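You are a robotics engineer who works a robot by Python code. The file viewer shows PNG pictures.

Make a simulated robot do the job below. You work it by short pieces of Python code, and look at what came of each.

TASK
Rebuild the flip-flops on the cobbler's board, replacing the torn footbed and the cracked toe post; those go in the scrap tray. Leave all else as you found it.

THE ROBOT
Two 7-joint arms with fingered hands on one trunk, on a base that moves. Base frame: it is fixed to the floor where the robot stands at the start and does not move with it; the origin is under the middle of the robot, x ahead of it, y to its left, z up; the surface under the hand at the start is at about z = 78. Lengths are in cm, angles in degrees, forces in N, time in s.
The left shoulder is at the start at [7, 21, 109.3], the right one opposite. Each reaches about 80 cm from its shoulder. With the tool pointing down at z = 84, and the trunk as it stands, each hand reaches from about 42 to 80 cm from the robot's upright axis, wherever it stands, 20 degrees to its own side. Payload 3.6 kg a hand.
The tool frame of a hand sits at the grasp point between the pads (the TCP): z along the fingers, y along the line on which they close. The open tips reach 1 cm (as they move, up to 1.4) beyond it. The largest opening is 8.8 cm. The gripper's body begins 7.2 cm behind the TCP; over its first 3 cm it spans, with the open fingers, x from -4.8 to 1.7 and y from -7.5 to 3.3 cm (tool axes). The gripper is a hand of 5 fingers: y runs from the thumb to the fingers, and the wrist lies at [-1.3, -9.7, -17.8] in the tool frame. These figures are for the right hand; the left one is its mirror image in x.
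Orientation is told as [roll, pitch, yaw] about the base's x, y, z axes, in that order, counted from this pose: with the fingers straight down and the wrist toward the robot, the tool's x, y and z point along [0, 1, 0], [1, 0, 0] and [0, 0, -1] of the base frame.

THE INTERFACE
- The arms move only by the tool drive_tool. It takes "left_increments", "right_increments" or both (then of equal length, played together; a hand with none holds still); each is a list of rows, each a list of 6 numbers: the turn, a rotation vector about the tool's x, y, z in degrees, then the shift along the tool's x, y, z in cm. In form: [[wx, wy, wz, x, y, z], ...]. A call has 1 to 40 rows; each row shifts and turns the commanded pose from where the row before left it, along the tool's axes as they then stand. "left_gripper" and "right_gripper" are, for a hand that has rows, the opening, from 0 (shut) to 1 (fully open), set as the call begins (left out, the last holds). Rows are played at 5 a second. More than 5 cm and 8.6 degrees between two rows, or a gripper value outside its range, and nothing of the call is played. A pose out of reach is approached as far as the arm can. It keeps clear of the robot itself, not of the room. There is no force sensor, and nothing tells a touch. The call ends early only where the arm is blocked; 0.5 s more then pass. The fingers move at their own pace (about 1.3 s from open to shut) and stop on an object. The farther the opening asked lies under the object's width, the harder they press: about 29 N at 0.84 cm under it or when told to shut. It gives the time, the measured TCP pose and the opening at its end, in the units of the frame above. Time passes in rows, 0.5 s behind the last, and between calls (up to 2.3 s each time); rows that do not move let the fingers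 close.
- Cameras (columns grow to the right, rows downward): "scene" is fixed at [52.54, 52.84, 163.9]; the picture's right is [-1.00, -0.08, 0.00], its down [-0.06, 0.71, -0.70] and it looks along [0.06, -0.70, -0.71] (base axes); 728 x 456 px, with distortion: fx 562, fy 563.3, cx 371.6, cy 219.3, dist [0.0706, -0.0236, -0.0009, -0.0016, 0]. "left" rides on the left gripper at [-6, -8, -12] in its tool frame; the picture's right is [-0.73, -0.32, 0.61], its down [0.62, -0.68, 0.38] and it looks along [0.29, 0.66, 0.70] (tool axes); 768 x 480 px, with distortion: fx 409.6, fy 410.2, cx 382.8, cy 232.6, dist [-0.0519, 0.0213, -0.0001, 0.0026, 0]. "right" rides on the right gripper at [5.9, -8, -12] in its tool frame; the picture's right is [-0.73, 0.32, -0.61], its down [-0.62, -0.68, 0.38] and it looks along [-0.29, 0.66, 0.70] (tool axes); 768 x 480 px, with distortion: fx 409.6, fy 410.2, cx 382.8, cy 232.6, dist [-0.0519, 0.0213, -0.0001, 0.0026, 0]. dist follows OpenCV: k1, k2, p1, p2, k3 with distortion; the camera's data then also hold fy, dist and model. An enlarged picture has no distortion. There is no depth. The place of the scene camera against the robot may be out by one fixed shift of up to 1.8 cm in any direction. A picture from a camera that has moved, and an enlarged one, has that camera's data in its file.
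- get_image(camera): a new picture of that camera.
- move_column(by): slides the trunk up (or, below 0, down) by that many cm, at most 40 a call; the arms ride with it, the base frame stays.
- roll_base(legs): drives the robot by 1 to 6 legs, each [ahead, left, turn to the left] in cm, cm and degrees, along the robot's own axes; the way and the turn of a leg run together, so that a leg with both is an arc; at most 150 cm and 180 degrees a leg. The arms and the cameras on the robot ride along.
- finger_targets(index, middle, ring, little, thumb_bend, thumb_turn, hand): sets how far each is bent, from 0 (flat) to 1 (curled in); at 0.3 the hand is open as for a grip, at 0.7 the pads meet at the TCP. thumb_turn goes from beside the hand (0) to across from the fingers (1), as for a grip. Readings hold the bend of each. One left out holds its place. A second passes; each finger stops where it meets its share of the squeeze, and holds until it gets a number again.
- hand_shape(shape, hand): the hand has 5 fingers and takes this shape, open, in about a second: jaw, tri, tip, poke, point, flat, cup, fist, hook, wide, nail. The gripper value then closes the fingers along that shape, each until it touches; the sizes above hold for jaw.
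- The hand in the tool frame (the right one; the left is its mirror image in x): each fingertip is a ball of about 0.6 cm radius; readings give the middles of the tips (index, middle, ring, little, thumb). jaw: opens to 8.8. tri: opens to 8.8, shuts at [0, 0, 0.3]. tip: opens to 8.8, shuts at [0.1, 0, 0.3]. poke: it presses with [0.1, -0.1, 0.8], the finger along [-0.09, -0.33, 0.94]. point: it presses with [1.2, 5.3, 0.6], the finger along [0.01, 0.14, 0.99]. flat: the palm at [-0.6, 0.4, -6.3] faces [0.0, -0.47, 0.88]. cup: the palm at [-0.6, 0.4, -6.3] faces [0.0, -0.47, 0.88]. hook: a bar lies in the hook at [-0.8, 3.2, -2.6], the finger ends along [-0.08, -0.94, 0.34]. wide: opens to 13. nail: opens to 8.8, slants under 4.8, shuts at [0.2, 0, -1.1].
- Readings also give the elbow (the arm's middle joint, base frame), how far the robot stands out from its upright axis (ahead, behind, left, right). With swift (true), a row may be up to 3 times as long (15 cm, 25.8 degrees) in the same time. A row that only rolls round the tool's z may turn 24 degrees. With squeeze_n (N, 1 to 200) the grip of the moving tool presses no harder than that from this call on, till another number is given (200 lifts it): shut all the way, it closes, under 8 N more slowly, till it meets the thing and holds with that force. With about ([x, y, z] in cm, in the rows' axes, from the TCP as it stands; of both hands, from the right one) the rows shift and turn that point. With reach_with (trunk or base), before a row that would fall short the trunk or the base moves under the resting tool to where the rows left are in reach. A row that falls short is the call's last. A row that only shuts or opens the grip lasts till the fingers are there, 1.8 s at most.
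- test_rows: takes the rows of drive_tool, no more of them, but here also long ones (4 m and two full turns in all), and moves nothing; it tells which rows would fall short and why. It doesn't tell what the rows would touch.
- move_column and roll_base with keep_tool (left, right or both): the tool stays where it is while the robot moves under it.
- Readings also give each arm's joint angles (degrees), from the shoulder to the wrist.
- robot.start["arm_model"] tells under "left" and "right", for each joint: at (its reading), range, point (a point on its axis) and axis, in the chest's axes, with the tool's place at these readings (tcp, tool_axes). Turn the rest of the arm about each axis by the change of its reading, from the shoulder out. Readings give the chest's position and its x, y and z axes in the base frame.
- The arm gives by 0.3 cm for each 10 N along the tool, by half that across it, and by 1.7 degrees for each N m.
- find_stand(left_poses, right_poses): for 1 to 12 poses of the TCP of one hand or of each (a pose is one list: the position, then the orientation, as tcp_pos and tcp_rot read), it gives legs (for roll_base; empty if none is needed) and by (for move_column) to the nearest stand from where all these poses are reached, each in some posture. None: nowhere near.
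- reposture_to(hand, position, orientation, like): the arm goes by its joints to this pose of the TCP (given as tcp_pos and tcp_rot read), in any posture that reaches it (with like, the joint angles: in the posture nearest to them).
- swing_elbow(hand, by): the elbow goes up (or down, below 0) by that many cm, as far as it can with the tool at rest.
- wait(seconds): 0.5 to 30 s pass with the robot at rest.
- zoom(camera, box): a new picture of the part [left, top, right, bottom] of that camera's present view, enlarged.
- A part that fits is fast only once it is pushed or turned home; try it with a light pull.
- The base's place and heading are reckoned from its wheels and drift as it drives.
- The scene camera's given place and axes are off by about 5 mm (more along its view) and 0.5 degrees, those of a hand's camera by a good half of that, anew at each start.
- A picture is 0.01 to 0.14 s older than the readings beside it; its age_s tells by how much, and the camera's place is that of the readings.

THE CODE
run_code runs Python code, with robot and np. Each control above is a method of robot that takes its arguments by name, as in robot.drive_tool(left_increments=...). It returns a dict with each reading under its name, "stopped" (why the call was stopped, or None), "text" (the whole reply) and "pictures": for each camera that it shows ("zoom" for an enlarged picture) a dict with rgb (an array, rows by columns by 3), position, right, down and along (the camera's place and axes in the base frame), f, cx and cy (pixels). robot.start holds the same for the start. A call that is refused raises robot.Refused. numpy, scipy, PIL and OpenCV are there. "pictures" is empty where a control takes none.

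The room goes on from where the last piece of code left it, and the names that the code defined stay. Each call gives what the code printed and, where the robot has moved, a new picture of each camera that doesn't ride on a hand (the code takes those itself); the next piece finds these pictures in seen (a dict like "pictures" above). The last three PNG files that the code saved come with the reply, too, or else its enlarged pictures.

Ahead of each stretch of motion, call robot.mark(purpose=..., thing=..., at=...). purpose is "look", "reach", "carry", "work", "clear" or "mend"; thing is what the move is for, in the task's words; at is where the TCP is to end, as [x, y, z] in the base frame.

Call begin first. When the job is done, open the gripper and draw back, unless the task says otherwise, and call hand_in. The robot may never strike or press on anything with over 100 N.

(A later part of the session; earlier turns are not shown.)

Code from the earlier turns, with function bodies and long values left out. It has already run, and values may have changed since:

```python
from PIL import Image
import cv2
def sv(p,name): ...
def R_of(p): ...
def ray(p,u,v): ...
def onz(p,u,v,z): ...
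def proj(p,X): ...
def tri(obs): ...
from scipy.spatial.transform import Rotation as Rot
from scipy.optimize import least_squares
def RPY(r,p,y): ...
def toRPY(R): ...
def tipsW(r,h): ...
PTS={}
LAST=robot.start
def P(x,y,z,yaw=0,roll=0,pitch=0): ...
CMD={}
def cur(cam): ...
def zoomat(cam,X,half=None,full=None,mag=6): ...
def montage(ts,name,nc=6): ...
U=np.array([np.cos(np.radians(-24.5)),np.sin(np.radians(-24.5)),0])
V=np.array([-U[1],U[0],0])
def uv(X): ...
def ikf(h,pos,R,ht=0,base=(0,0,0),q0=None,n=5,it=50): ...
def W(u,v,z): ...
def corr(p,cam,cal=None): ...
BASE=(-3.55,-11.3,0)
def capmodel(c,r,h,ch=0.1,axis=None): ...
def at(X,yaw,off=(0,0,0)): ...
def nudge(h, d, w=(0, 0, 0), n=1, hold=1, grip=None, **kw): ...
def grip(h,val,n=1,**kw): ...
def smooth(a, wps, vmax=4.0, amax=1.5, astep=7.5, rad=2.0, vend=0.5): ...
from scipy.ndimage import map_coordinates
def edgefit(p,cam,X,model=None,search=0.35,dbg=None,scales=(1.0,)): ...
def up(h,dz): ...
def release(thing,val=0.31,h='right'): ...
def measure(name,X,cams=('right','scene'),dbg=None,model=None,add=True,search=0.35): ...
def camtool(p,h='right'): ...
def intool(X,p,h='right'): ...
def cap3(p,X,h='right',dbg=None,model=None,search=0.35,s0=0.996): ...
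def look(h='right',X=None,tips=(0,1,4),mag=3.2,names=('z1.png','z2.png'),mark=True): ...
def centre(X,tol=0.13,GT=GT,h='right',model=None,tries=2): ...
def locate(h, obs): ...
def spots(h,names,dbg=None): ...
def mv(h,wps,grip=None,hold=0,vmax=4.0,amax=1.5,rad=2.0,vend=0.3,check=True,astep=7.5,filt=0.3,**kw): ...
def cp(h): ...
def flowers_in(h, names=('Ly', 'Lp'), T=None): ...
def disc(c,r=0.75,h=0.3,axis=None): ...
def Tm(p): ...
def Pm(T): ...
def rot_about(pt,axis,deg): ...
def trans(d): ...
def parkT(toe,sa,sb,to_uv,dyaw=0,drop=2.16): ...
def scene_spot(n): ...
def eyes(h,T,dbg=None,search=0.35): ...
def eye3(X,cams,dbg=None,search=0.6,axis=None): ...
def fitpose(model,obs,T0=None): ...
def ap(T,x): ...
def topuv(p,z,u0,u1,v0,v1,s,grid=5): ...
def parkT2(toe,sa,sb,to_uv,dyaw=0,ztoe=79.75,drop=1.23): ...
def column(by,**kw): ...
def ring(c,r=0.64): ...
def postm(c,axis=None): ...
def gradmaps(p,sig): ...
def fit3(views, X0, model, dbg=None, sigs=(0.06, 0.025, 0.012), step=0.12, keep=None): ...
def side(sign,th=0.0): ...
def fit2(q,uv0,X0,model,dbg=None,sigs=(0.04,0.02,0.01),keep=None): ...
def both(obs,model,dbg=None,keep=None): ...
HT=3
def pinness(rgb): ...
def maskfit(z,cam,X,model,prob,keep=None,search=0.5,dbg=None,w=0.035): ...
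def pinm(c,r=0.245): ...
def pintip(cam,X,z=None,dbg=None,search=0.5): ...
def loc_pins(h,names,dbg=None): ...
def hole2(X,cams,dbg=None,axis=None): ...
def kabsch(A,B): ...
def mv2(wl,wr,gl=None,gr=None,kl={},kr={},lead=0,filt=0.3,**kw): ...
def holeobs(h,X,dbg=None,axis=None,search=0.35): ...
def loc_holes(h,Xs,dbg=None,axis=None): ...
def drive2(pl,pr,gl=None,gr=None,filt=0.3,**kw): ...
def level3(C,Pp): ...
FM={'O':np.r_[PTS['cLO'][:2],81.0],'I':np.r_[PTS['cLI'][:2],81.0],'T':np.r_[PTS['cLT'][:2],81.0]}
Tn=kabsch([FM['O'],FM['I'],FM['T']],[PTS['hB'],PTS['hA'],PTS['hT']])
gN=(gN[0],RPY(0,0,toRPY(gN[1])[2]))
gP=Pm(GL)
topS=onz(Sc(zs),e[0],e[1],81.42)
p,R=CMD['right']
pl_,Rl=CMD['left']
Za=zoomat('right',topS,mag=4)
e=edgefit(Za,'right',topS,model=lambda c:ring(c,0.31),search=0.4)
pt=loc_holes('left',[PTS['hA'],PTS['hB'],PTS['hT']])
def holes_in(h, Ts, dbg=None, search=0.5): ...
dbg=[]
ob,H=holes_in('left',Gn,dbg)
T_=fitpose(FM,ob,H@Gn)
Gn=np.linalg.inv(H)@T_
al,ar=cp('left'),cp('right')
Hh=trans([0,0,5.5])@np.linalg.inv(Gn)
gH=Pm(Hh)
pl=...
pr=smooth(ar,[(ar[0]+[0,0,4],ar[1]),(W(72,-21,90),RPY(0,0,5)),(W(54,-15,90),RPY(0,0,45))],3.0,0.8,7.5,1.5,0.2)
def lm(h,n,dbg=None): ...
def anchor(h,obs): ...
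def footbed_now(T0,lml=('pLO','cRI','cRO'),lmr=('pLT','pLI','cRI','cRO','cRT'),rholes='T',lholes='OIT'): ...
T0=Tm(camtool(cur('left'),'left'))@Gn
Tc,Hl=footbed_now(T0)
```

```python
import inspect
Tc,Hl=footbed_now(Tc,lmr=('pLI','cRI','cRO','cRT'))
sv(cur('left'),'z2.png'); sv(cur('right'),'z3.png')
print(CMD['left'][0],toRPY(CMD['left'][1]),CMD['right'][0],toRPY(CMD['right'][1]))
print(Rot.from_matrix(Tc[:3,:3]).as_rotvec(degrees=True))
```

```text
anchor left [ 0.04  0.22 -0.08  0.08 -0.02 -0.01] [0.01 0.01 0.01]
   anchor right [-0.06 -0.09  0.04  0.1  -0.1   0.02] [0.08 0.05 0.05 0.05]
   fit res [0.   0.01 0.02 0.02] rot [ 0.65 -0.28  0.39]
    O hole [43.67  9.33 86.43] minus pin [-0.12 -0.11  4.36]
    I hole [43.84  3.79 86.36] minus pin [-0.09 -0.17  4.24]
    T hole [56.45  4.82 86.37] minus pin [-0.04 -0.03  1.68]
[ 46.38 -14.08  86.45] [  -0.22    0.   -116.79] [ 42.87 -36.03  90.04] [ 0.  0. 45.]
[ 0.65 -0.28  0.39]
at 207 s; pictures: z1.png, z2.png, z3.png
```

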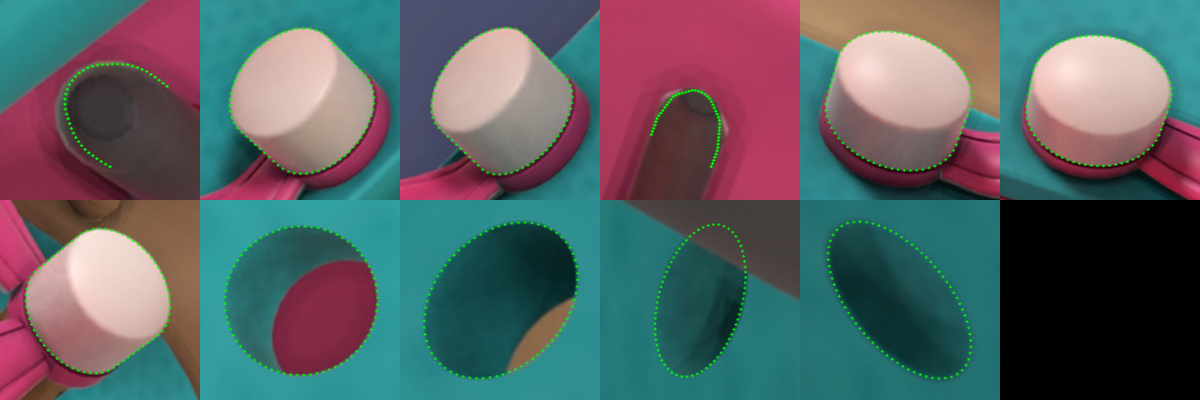

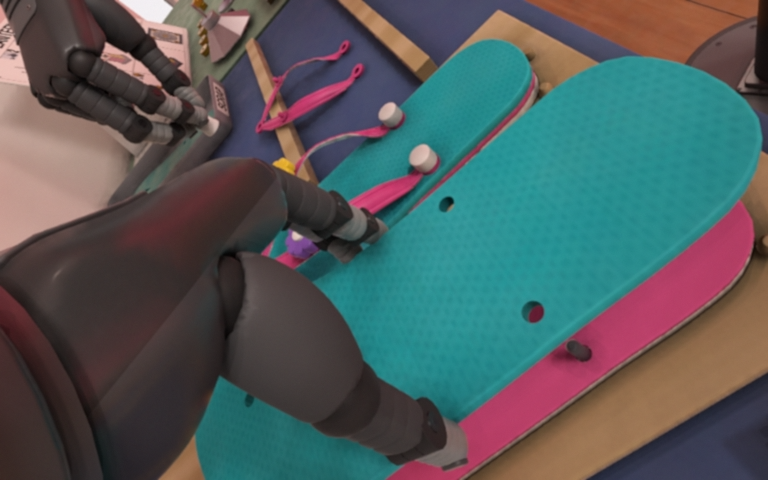

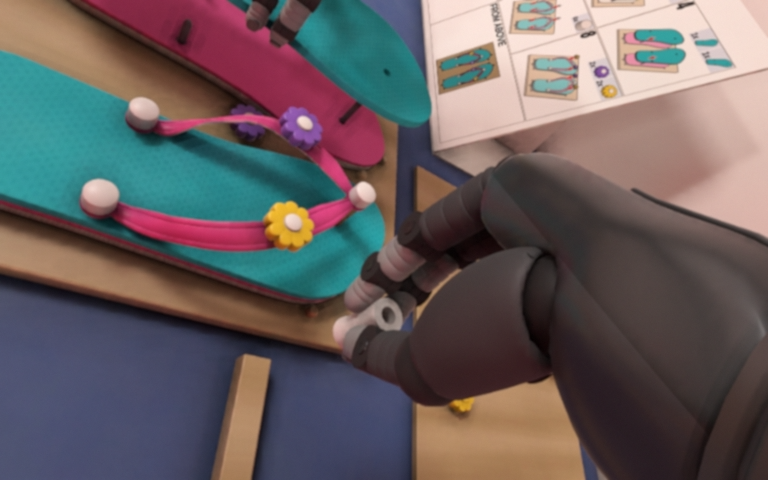

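```python
robot.mark(purpose='carry',thing='new footbed',at=[46.5,-14.0,81.6])
d=0.07*U+0.08*V+np.array([0,0,-0.85])
nudge('left',d,n=2,hold=0)
Tc,Hl=footbed_now(trans(d)@Tc,lmr=('pLI','cRI','cRO','cRT'))
sv(zoomat('right',PTS['pLT'],mag=5),'z2.png')
```

```text
left t 207.4 [46.49, -14.08, 85.69] [-0.2, 0.3, -116.7] w 7.91 q [84.9, 17.4, -98.2, 72.8, 123.8, -64.1, -72.3] chest [-3.33, -11.59, 112.18]
   err [ 0.01 -0.04  0.09] [ 0.26 -0.15  0.09]
   anchor left [-0.04  0.01 -0.16  0.05 -0.   -0.02] [0.01 0.02 0.01]
   anchor right [-0.06 -0.09  0.03  0.08 -0.1   0.01] [0.08 0.05 0.05 0.05]
   fit res [0.01 0.06 0.1  0.06] rot [ 3.25 -0.9   0.1 ]
    O hole [43.79  9.34 85.97] minus pin [ 0.   -0.09  3.91]
    I hole [43.93  3.82 85.65] minus pin [ 0.   -0.14  3.53]
    T hole [56.54  4.79 85.58] minus pin [ 0.06 -0.07  0.9 ]
at 207 s; pictures: scene, z1.png, z2.png
```

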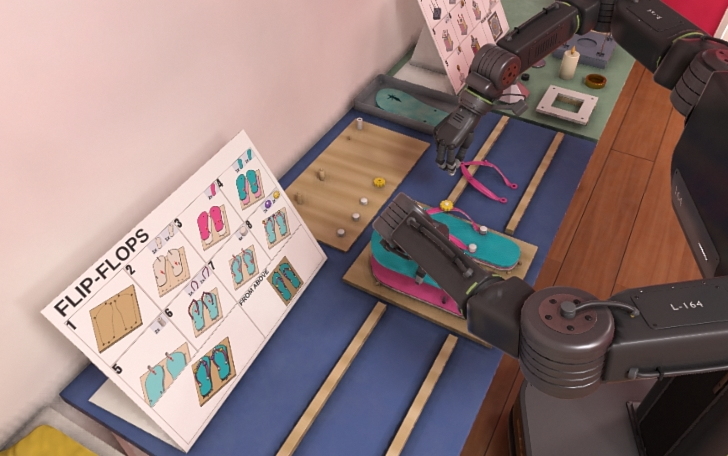

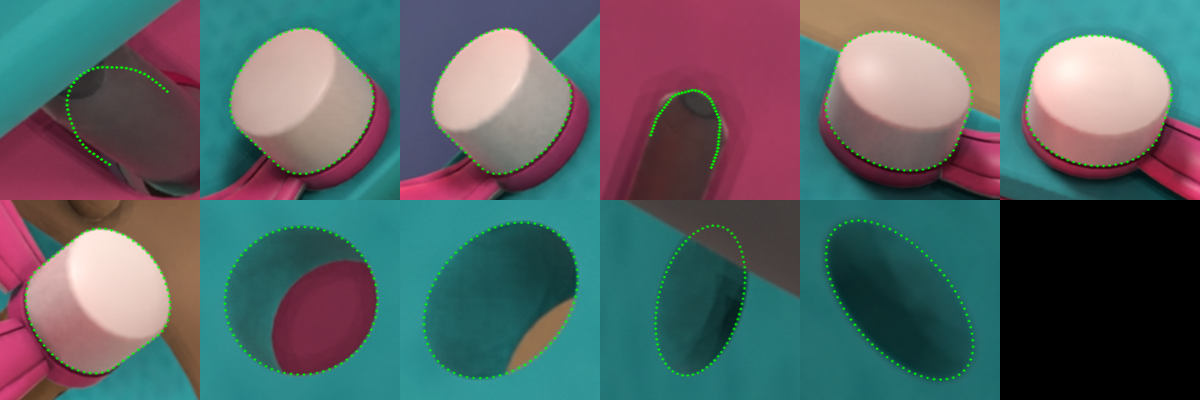

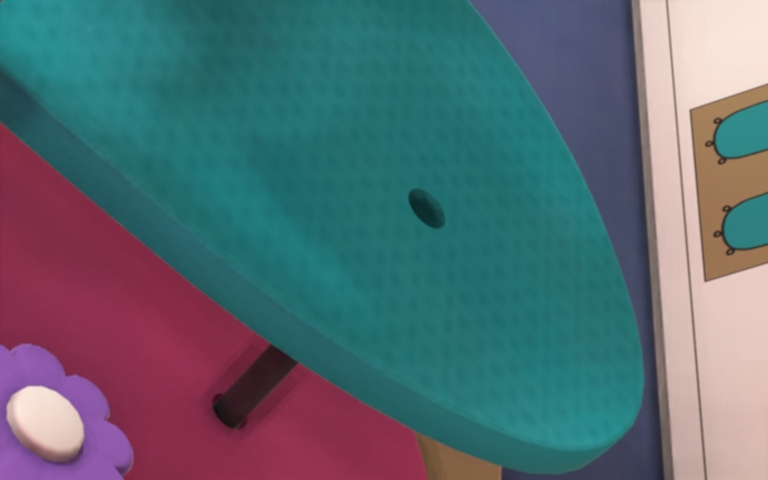

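```python
d=-0.03*U+0.04*V+np.array([0,0,-1.3])
nudge('left',d,n=4,hold=0)
Tc=trans(d)@Tc
sv(zoomat('right',PTS['pLT'],mag=5),'z2.png'); sv(cur('left'),'z3.png')
```

```text
left t 208.7 [46.56, -13.95, 84.13] [-0.2, 0.3, -116.7] w 7.92 q [83.3, 17.3, -98.3, 72.1, 122.9, -63.5, -73.3] chest [-3.34, -11.6, 112.18]
   err [ 0.09  0.04 -0.17] [ 0.26 -0.15  0.09]
at 209 s; pictures: scene, z2.png, z3.png
```

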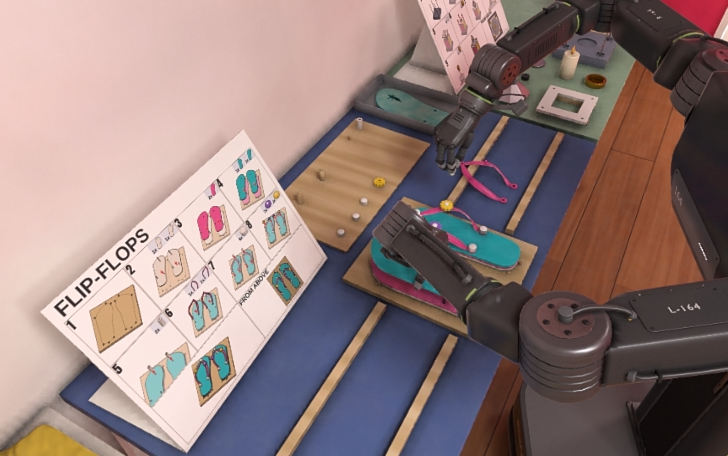

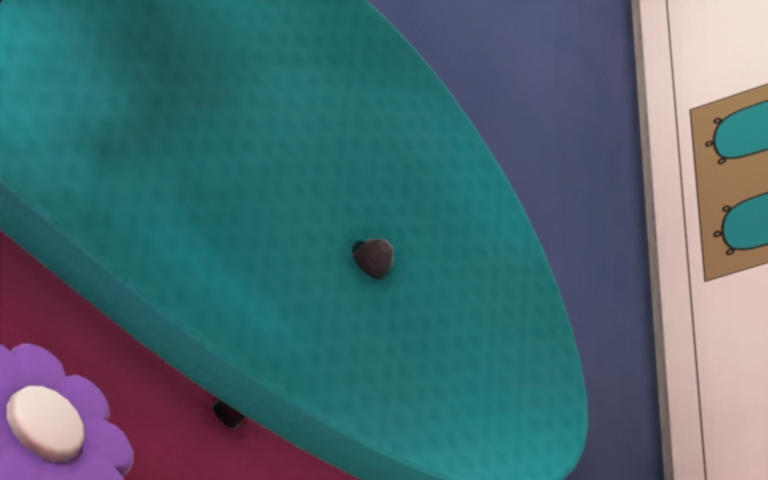

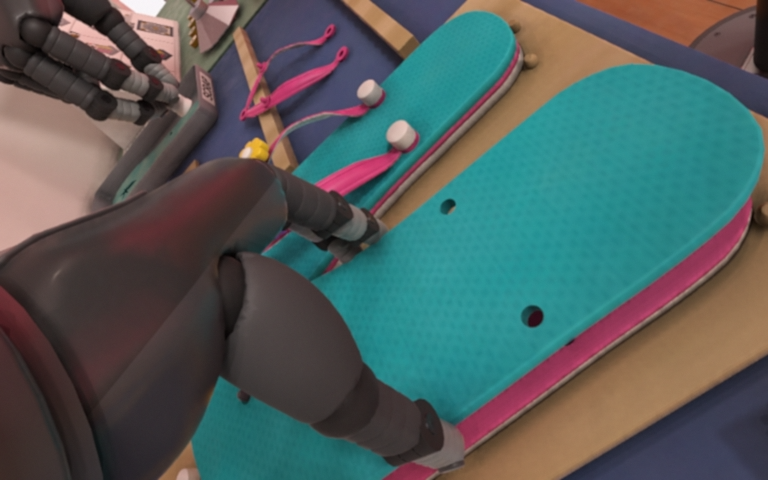

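```python
def fb2(T0,lml=('cRI','cRO'),lmr=('cRI','cRO','cRT'),rh='',lh='OI'):
    dbg=[]; fl,Hl=anchor('left',[lm('left',n,dbg) for n in lml]); 
    for n in lh:
        d=[]; o=holeobs('left',ap(T0,FM[n]),d,T0[:3,:3],0.55); dbg.append(cv2.resize(d[0],(200,200)))
        oo=fl(o[0]); print(n,o[1],o[2])
    montage(dbg,'z1.png',6)
fb2(Tc)
sv(cur('right'),'z2.png')
```

```text
   anchor left [ 0.01  0.1  -0.15  0.07 -0.02 -0.02] [0.01 0.  ]
O 399.0480701770899 280.65503213784325
I 392.66288020944853 267.08738071755664
at 209 s; pictures: z1.png, z2.png
```

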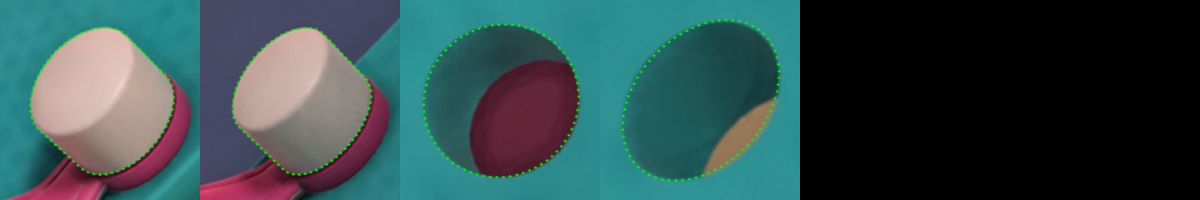

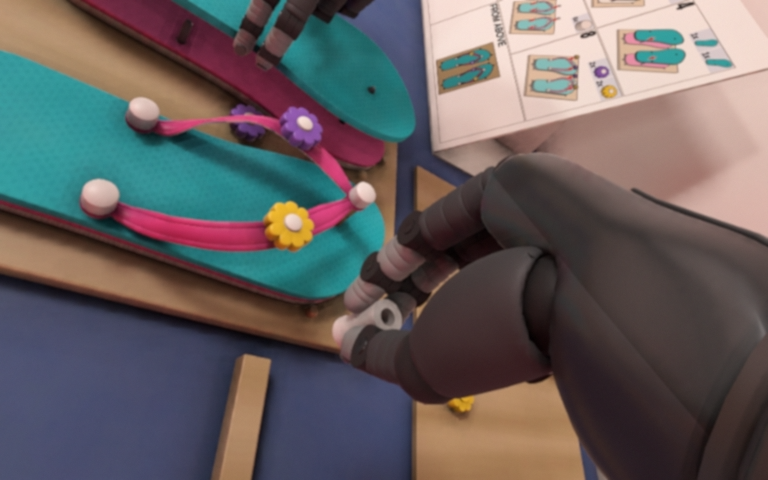

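```python
d=np.array([0,0,-1.15])
nudge('left',d,n=3,hold=0)
Tc=trans(d)@Tc
sv(zoomat('right',PTS['pLI']+[0,0,0.5],mag=4),'z2.png'); sv(cur('left'),'z3.png'); sv(zoomat('right',PTS['pLT'],mag=5),'z1.png')
```

```text
left t 209.7 [46.52, -14.1, 83.04] [-0.2, 0.3, -116.7] w 7.82 q [82.0, 16.8, -98.4, 71.1, 122.3, -63.0, -74.1] chest [-3.34, -11.6, 112.18]
   err [ 0.05 -0.11 -0.11] [ 0.26 -0.15  0.09]
at 210 s; pictures: scene, z2.png, z3.png, z1.png
```

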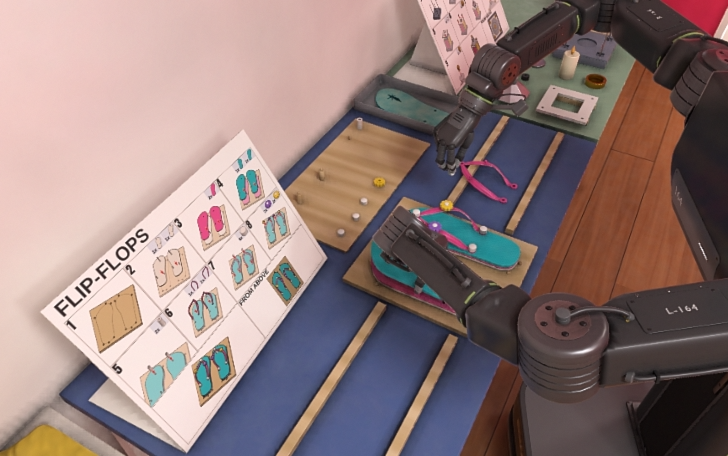

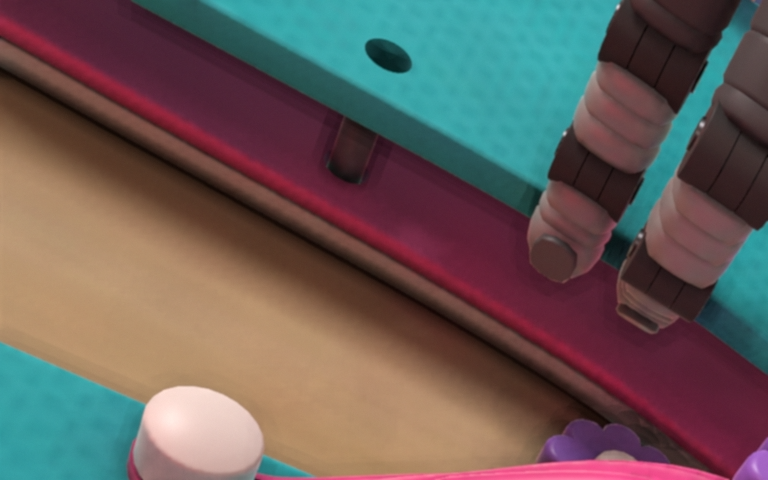

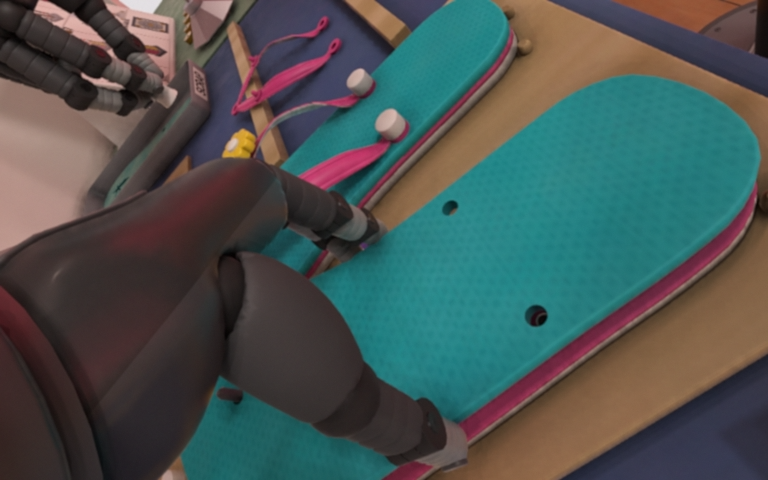

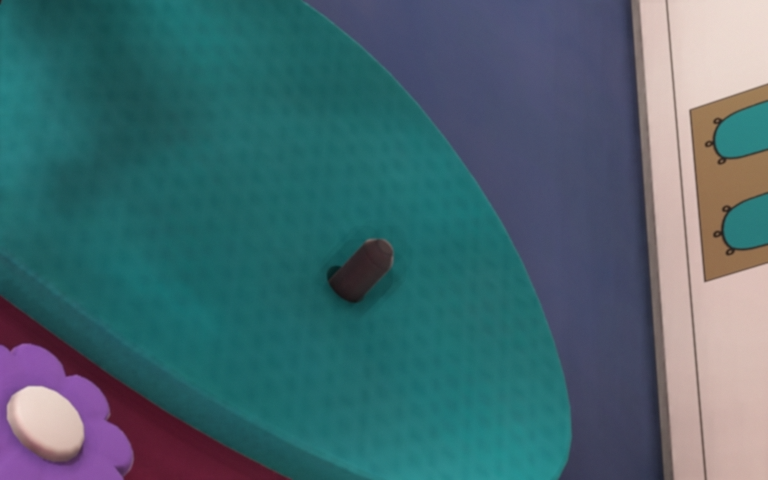

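```python
Tc2,Hl=footbed_now(Tc,lml=('cRI','cRO'),lmr=('cRI','cRO','cRT'),rholes='IT',lholes='OI')
print(Hl[0])
sv(zoomat('left',ap(Tc2,FM['O']),mag=6),'z2.png');sv(zoomat('left',ap(Tc2,FM['T']),mag=6),'z3.png')
```

```text
anchor left [ 0.01  0.04 -0.06  0.03 -0.01 -0.01] [0. 0.]
   anchor right [-0.04 -0.05  0.03 -0.07 -0.08  0.13] [0.02 0.03 0.03]
   fit res [0.03 0.02 0.03 0.03] rot [ 0.06 -4.12  0.45]
    O hole [43.73  9.45 82.88] minus pin [-0.06  0.02  0.81]
    I hole [43.91  3.92 82.72] minus pin [-0.01 -0.04  0.6 ]
    T hole [56.49  4.95 83.57] minus pin [ 0.01  0.1  -1.12]
[ 46.4  -14.03  82.97]
at 210 s; pictures: z1.png, z2.png, z3.png
```

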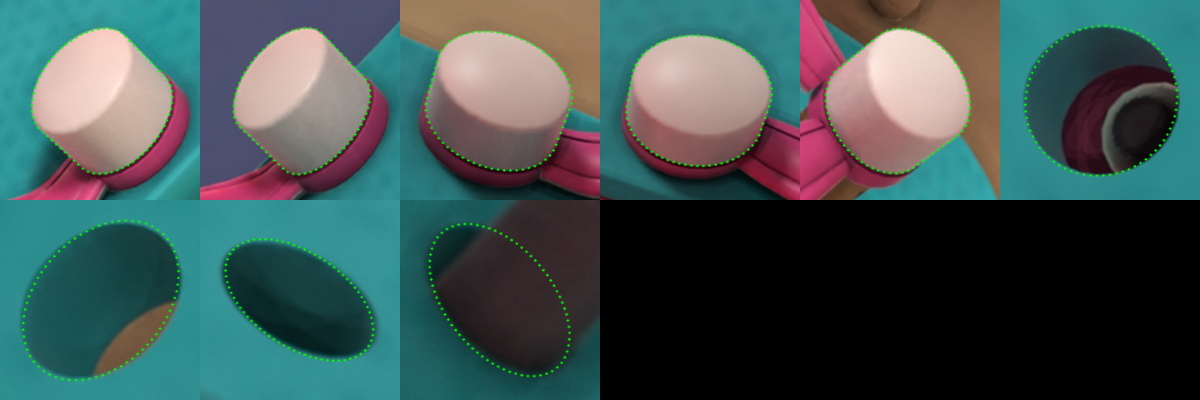

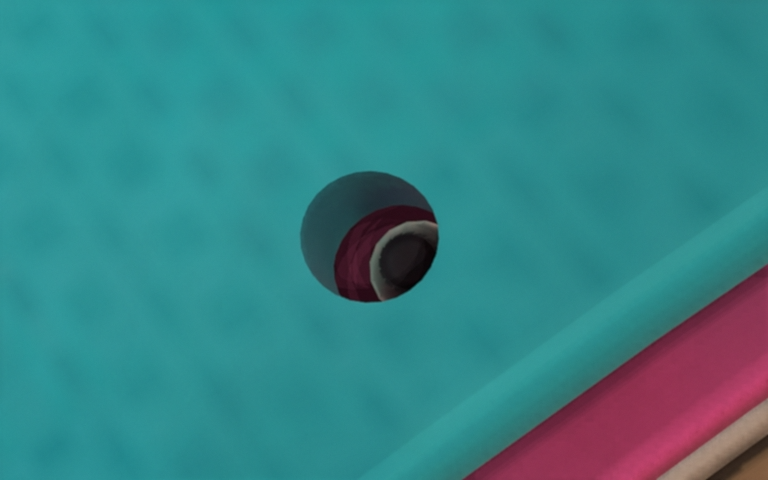

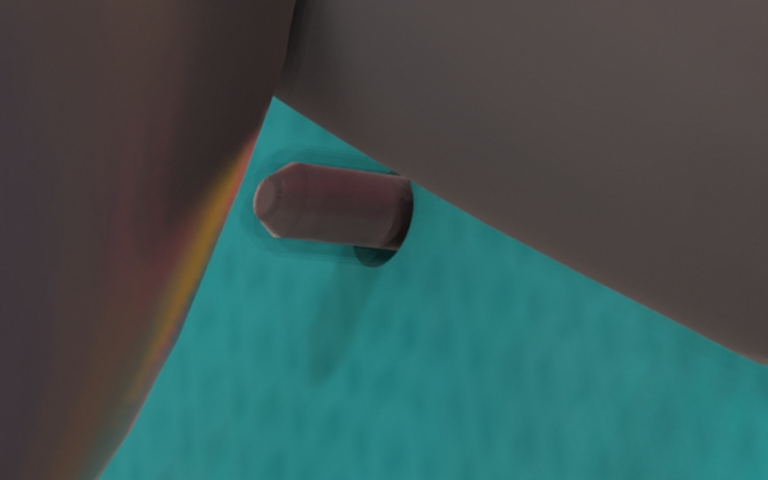

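```python
d=0.02*U-0.03*V+np.array([0,0,-0.95]); w=2.5*V+np.array([0,0,-0.45])
p0=cp('left')[0]
nudge('left',d,w,n=4,hold=0)
T_=np.eye(4); Rr=Rot.from_rotvec(np.radians(w)).as_matrix(); T_[:3,:3]=Rr; T_[:3,3]=p0+d-Rr@p0
Tc=T_@Tc2
sv(zoomat('right',PTS['pLI']+[0,0,0.0],mag=4),'z2.png'); sv(cur('left'),'z3.png'); sv(zoomat('right',PTS['pLT']-[0,0,1],mag=5),'z1.png')
```

```text
left t 211.0 [46.46, -14.1, 82.14] [-2.8, -0.2, -117.0] w 7.82 q [81.1, 14.7, -99.4, 66.8, 124.5, -65.2, -76.1] chest [-3.36, -11.56, 112.4]
   err [-0.01 -0.07 -0.06] [-0.05  0.12  0.24]
at 211 s; pictures: scene, z2.png, z3.png, z1.png
```

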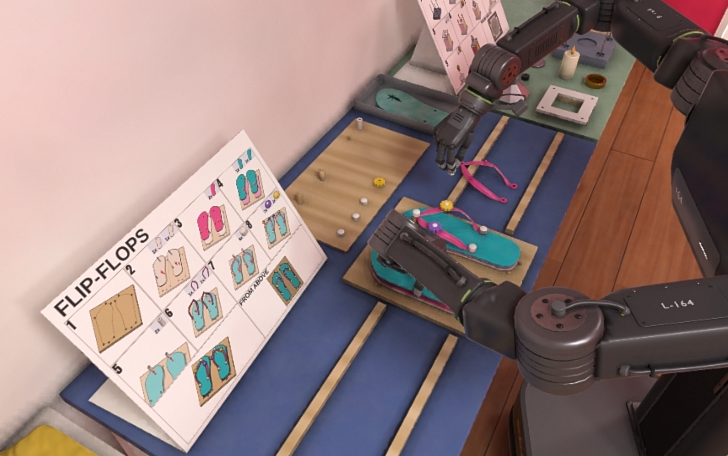

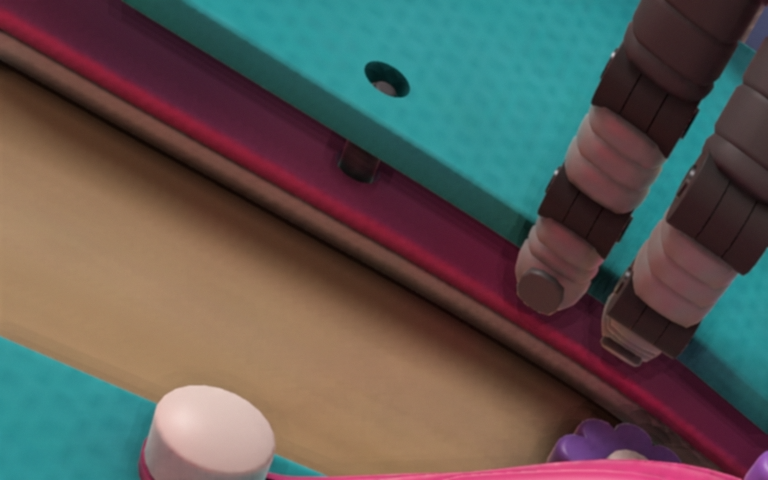

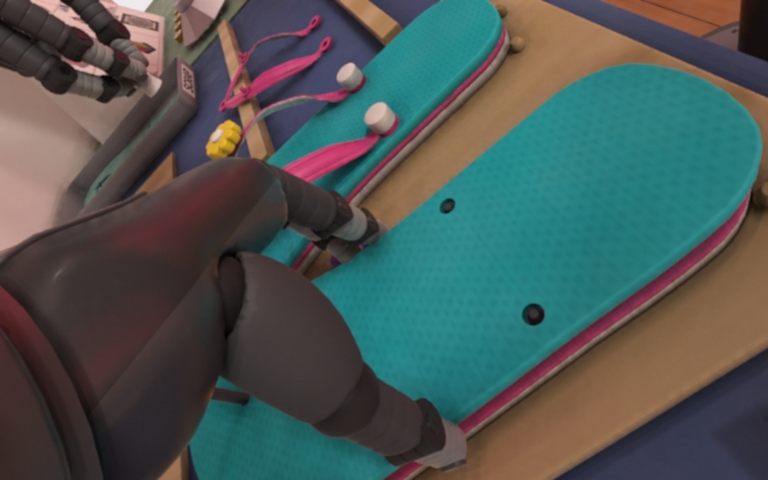

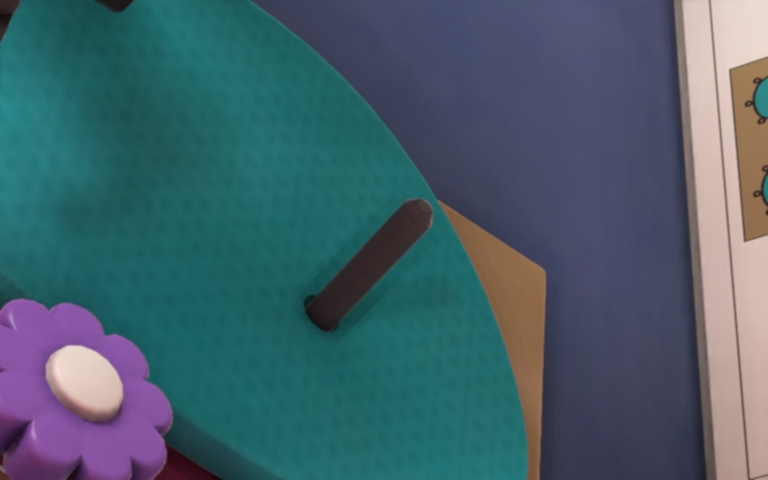

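```python
nudge('left',[0,0,-0.75],-1.5*V,n=3,hold=0)
sv(zoomat('right',PTS['pLI']+[1,-1,-0.5],mag=3.5),'z2.png'); sv(cur('left'),'z3.png'); sv(zoomat('right',PTS['pLT']-[0,0,2],mag=4),'z1.png'); print(tipsW(LAST,'left'))
```

```text
left t 212.0 [46.35, -14.11, 81.42] [-1.1, 0.0, -117.0] w 7.82 q [80.4, 15.4, -99.5, 68.3, 123.1, -62.9, -76.4] chest [-3.39, -11.52, 112.4]
   err [-0.12 -0.08 -0.03] [-0.02 -0.12  0.24]
[[ 43.83 -17.55  80.94]
 [ 45.12 -18.27  81.1 ]
 [ 48.49 -14.72  86.92]
 [ 49.43 -15.14  87.29]
 [ 48.47  -9.97  81.17]]
at 212 s; pictures: scene, z2.png, z3.png, z1.png
```

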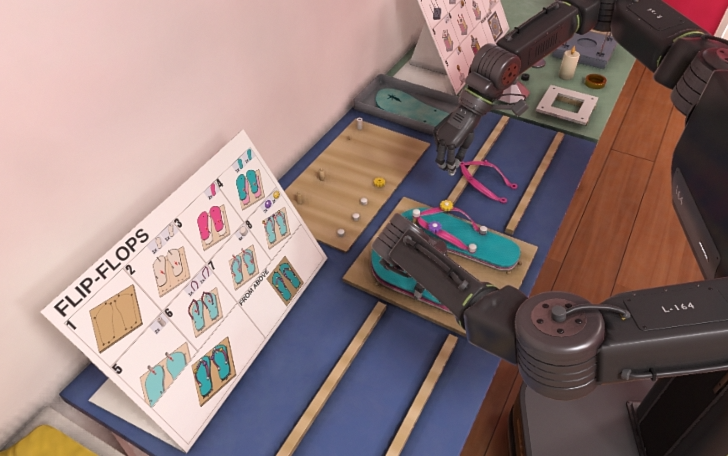

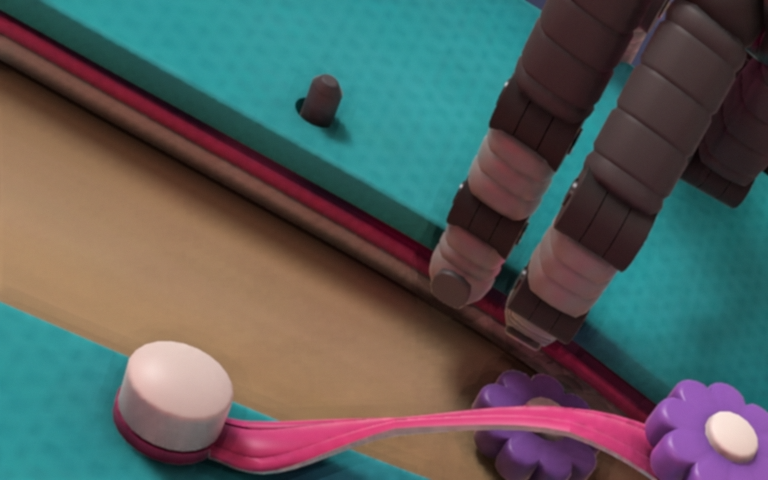

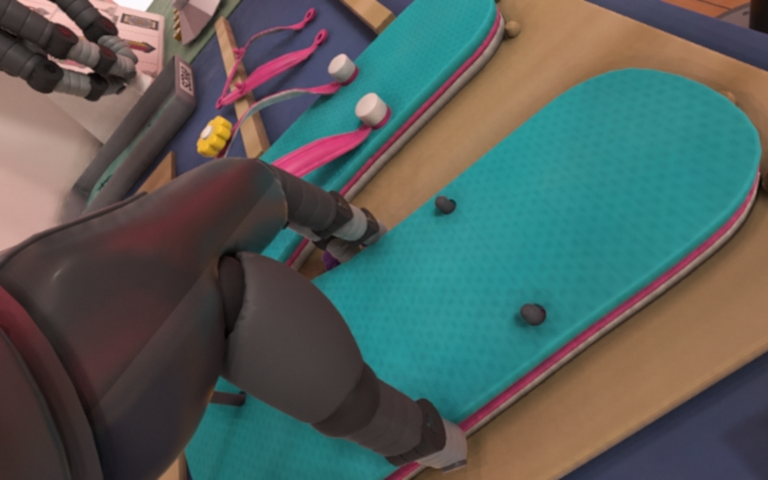

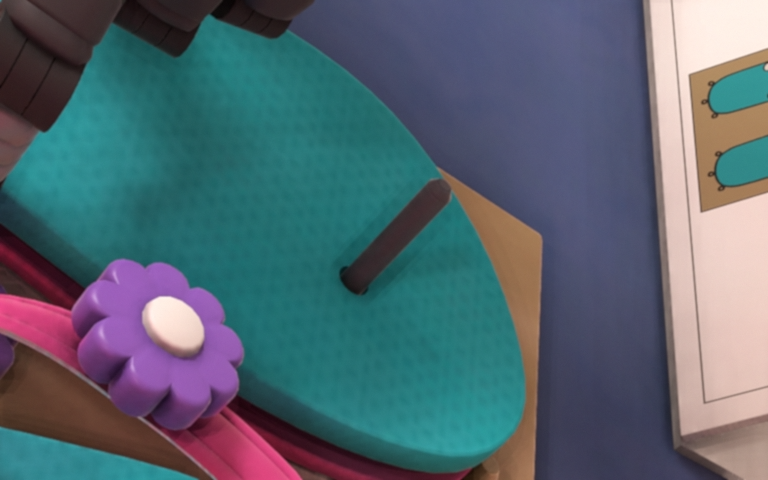

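```python
def campx(h,p,R,X):
    s=-1 if h=='left' else 1
    c=p+R@np.array([5.95*s,-8,-12]); rt=R@np.array([-0.73,0.32*s,-0.61*s]); dn=R@np.array([-0.62*s,-0.68,0.38]); al=R@np.array([-0.29*s,0.66,0.70])
    d=np.array(X)-c; return np.array([383+410*(d@rt)/(d@al),233+410*(d@dn)/(d@al),np.linalg.norm(d)])
for (u_,v_,z_,yw) in [(50,18,88,-95),(52,19,88,-85),(52,19,88,-100),(50,18,87,-75),(49,17,87,-70)]:
    p=W(u_,v_,z_); R=P(0,0,0,yw)[1]
    print(u_,v_,z_,yw,[campx('left',p,R,PTS[n]).round() for n in ('pLT','cRT','cRI','pLO')], ikf('left',p,R,HT,BASE,LAST['left_joints'] if 'left_joints' in LAST else None,5) if 0 else '')
print([k for k in LAST.keys()])
```

```text
50 18 88 -95 [array([332., 163.,  28.]), array([335.,  74.,  36.]), array([495.,   6.,  33.]), array([549., 147.,  23.])] 
52 19 88 -85 [array([383., 113.,  27.]), array([396.,  17.,  35.]), array([587., -48.,  33.]), array([628., 121.,  23.])] 
52 19 88 -100 [array([340., 152.,  28.]), array([334.,  71.,  36.]), array([490.,  -6.,  35.]), array([562., 113.,  24.])] 
50 18 87 -75 [array([378., 103.,  27.]), array([411.,  -7.,  33.]), array([622., -56.,  30.]), array([617., 152.,  20.])] 
49 17 87 -70 [array([378., 107.,  26.]), array([421.,  -8.,  33.]), array([639., -44.,  29.]), array([606., 184.,  20.])] 
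['stopped', 'text', 'time_s', 'left_tcp_pos', 'left_tcp_rot', 'left_grip_width', 'left_shape', 'left_bend', 'left_fingertips', 'left_joint angles', 'left_elbow', 'right_tcp_pos', 'right_tcp_rot', 'right_grip_width', 'right_shape', 'right_bend', 'right_fingertips', 'right_joint angles', 'right_elbow', "left joints allow a turn about the tool's z of", 'trunk travel left (down, up)', 'robot x, y, heading', 'stands out', 'chest position', 'chest axes', 'pictures']
at 212 s; pictures: none, as the robot has not moved
```

```python
p,R=cp('left'); g=(W(50,17,88),P(0,0,0,-92)[1])
robot.mark(purpose='clear',thing='new footbed',at=list(g[0]))
grip('left',1.0)
mv('left',[(p+[0,0,4.0],R),g],rad=2.0,amax=1.3)
sv(cur('left'),'z3.png'); sv(cur('right'),'z2.png')
```

```text
left t 217.4 [46.35, -14.16, 81.37] [-1.0, -0.1, -117.1] w 8.12 q [80.3, 15.4, -99.4, 68.3, 123.0, -62.8, -76.5] chest [-3.37, -11.55, 112.4]
   err [-0.12 -0.13 -0.08] [-0.16 -0.16  0.14]
   tips [[-0.72, 4.84, 0.29], [0.87, 4.9, 0.37], [2.09, -0.61, -4.66], [3.11, -0.69, -5.24], [-0.07, -5.01, 0.14]]
left t 219.6 [52.37, -5.42, 87.96] [0.2, 0.0, -91.8] w 8.12 q [89.0, 30.2, -100.2, 75.4, 123.4, -56.3, -59.5] chest [-3.4, -11.5, 112.11]
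   err [-0.18 -0.15 -0.04] [-0.01 -0.2   0.2 ]
   cam err [-0.15 -0.24 -0.13]
at 220 s; pictures: scene, z3.png, z2.png
```

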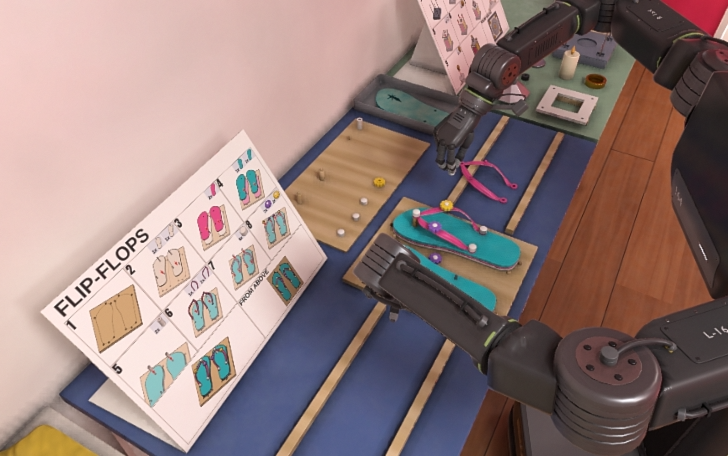

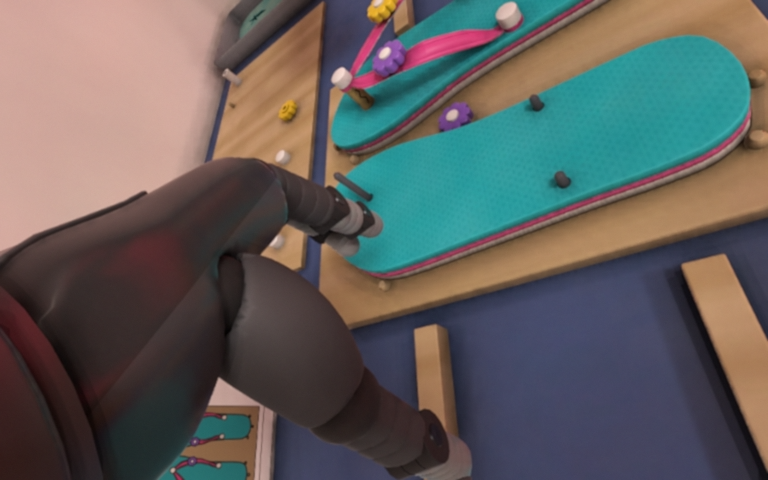

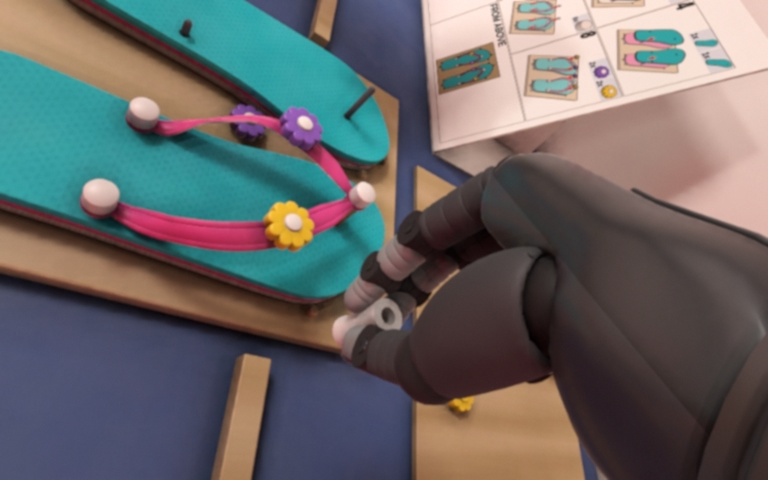

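```python
def overlay(z,cam,ptsets,name=None):
    q=corr(z,cam); im=np.ascontiguousarray(z['rgb'].copy())
    for pts in ptsets:
        for a in proj(q,pts): cv2.circle(im,(int(a[0]*16),int(a[1]*16)),14,(0,255,0),-1,cv2.LINE_AA,4)
    if name: Image.fromarray(im).save(name)
    return im
def circ(c,r,n=24,axis=None):
    t=np.linspace(0,2*np.pi,n,endpoint=False); Q=np.c_[np.cos(t),np.sin(t),0*t]*r
    return np.array(c)+(Q if axis is None else Q@axis.T)
ims=[]
for h in ('left','right'):
    for n in ('pLO','pLI','pLT'):
        if h=='right' and n=='pLO': continue
        X=np.r_[PTS[n][:2],81.0]; z=zoomat(h,X+[0,0,0.5]); ims.append(cv2.resize(overlay(z,h,[circ(X,0.325),PTS[n][None]]),(512,320)))
ims.append(cv2.resize(zoomat('right',W(45,3,80.3),mag=3)['rgb'],(512,320)))
montage(ims,'z1.png',3)
p,R=camtool(cur('right'),'right'); z=zoomat('right',p+R@np.array([0,0,0.3]),mag=5)
overlay(z,'right',[circ(p+R@np.array([0.04,0.02,-0.85]),0.66),circ(p+R@np.array([0.04,0.02,1.8]),0.66)],'z2.png')
```

```text
at 223 s; pictures: z1.png, z2.png
```

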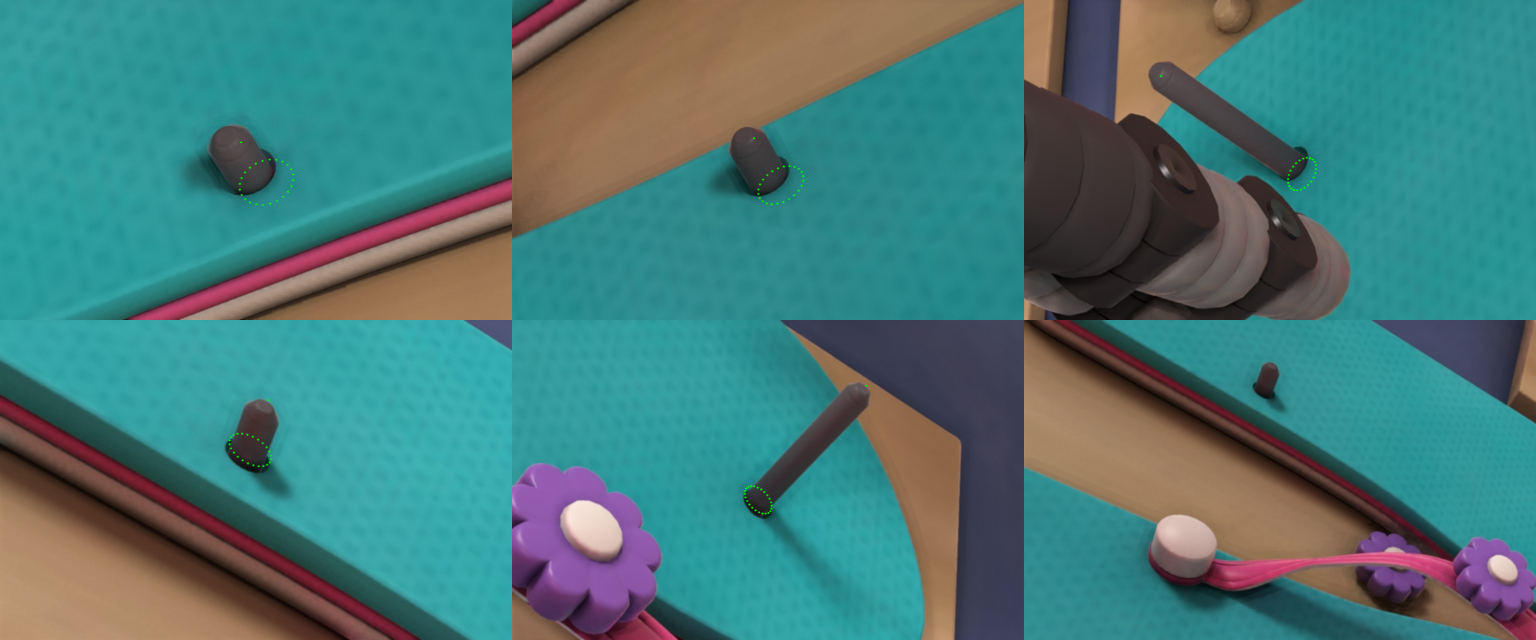

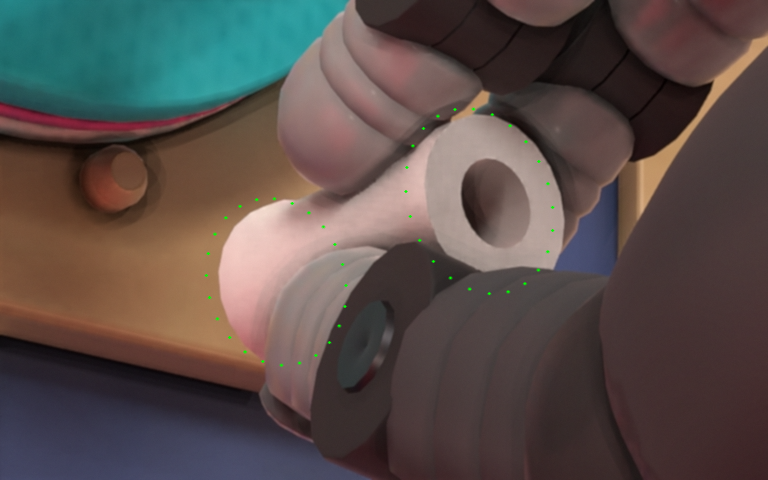

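```python
g=at(np.r_[PTS['pLT'][:2],84.69+0.6],45,np.array([0.04,0.02,1.72]))
robot.mark(purpose='carry',thing='toe post',at=list(np.r_[g[0][:2],82.7]))
mv('right',[(g[0]+[-0.3,-0.8,2.3],g[1]),g],rad=1.5,amax=1.3,vend=0.15)
a=zoomat('left',PTS['pLT']+[0,0,1],mag=6); b=zoomat('right',PTS['pLT']+[0,0,0.5],mag=4); sv(a,'z1.png'); sv(b,'z2.png')
```

```text
right t 225.6 [53.19, -19.04, 86.94] [-0.3, -0.1, 44.9] w 0.41 q [93.1, 37.2, -107.9, 95.5, 77.9, -38.1, 20.5] chest [-3.39, -11.54, 112.52]
   err [-0.24  0.01 -0.07] [-0.14 -0.28 -0.1 ]
   cam err [-0.09  0.1  -0.07]
at 226 s; pictures: scene, z1.png, z2.png
```

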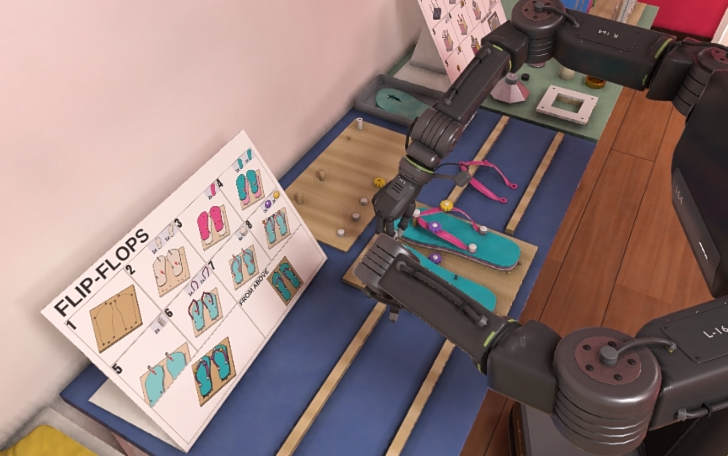

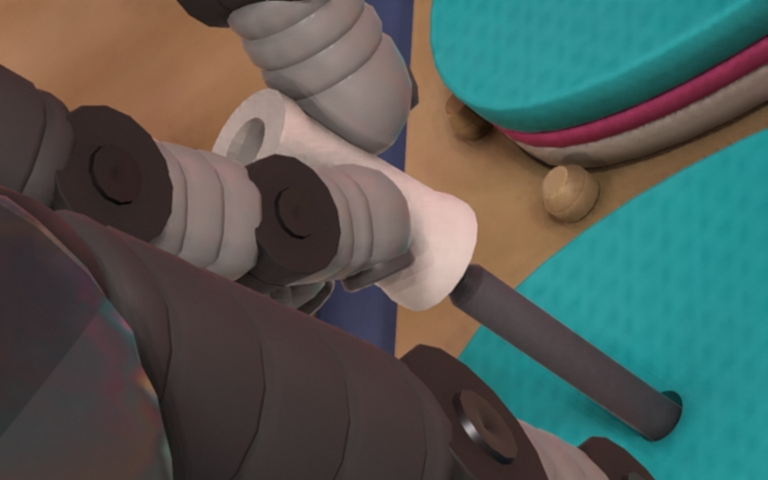

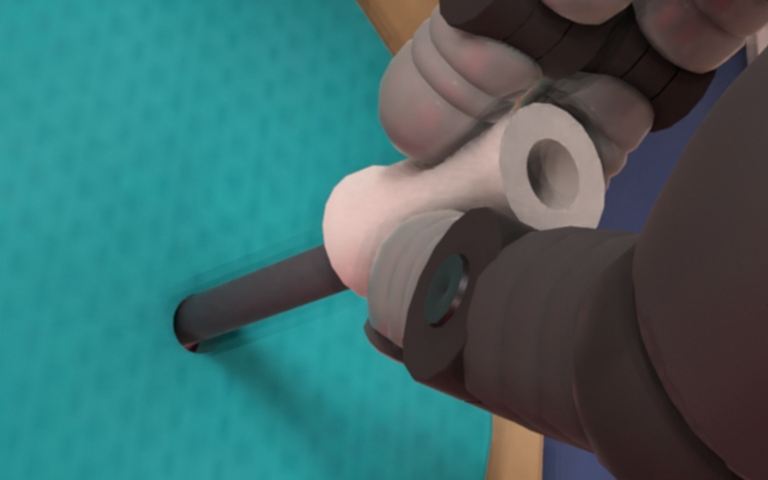

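```python
def vline(z,cam,xy,r,z0,z1,search=0.5,dbg=None,sides=(1,-1),fitr=True):
    # lateral place of an upright cylinder: returns a point on the fitted axis and the lateral unit vector
    q=corr(z,cam); X=np.r_[xy[:2],(z0+z1)/2]; d=X-q['position']; n=np.array([-d[1],d[0],0]); n/=np.linalg.norm(n)
    k=q['f']/(d@q['along']); s=max(1,0.012*k); gx,gy=gradmaps(q,s); sat=8/s; zs=np.linspace(z0,z1,20)
    def pts(o,rr,sd): return proj(q,np.c_[np.tile(X[:2]+n[:2]*(o+sd*rr),(20,1)),zs])
    def sc(o,rr):
        t=0
        for sd in sides:
            Pn=pts(o,rr,sd); tg=Pn[-1]-Pn[0]; nr=np.array([-tg[1],tg[0]])/np.linalg.norm(tg); g=0
            for ch in range(3): g=g+(map_coordinates(gx[...,ch],[Pn[:,1],Pn[:,0]],order=1)*nr[0]+map_coordinates(gy[...,ch],[Pn[:,1],Pn[:,0]],order=1)*nr[1])**2
            g=np.sqrt(g); t+=(g/(g+sat)).mean()
        return t
    best=max((sc(o,rr),o,rr) for o in np.arange(-search,search,0.01) for rr in (r+np.arange(-0.03,0.031,0.01) if fitr else [r]))
    _,o,rr=best
    if dbg is not None:
        for sd in sides:
            for a in pts(o,rr,sd): cv2.circle(dbg,(int(a[0]*16),int(a[1]*16)),14,(0,255,0),-1,cv2.LINE_AA,4)
    return X+n*o,n,rr
def isect(L):
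    A=np.array([n[:2] for X,n in L]); b_=np.array([X[:2]@n[:2] for X,n in L]); return np.linalg.lstsq(A,b_,rcond=None)[0]
ia,ib=a['rgb'].copy(),b['rgb'].copy()
La=vline(a,'left',PTS['pLT'],0.245,81.8,84.0,dbg=ia); Lb=vline(b,'right',PTS['pLT'],0.245,81.5,83.3,dbg=ib)
pin=isect([La[:2],Lb[:2]]); print(La,Lb,pin)
top,e=tri([(corr(a,'left'),246,143),(corr(b,'right'),552,172)]); print('top',top,e,'minus pin',top[:2]-pin)
for z_,cam,im in ((a,'left',ia),(b,'right',ib)):
    q=corr(z_,cam)
    for pts in (circ(np.r_[pin,top[2]-2.65],0.62),circ(np.r_[pin,top[2]],0.62),circ(np.r_[pin,top[2]],0.29)):
        for t in proj(q,pts): cv2.circle(im,(int(t[0]*16),int(t[1]*16)),14,(0,255,255),-1,cv2.LINE_AA,4)
Image.fromarray(ia).save('z1.png'); Image.fromarray(ib).save('z2.png')
```

```text
(array([ 53.33, -19.04,  82.9 ]), array([0.95, 0.31, 0.  ]), np.float64(0.265)) (array([ 53.42, -19.1 ,  82.4 ]), array([-0.09,  1.  ,  0.  ]), np.float64(0.265)) [ 53.35 -19.1 ]
top [ 53.42 -18.98  87.82] [0.02, 0.02] minus pin [0.07 0.12]
at 226 s; pictures: z1.png, z2.png
```

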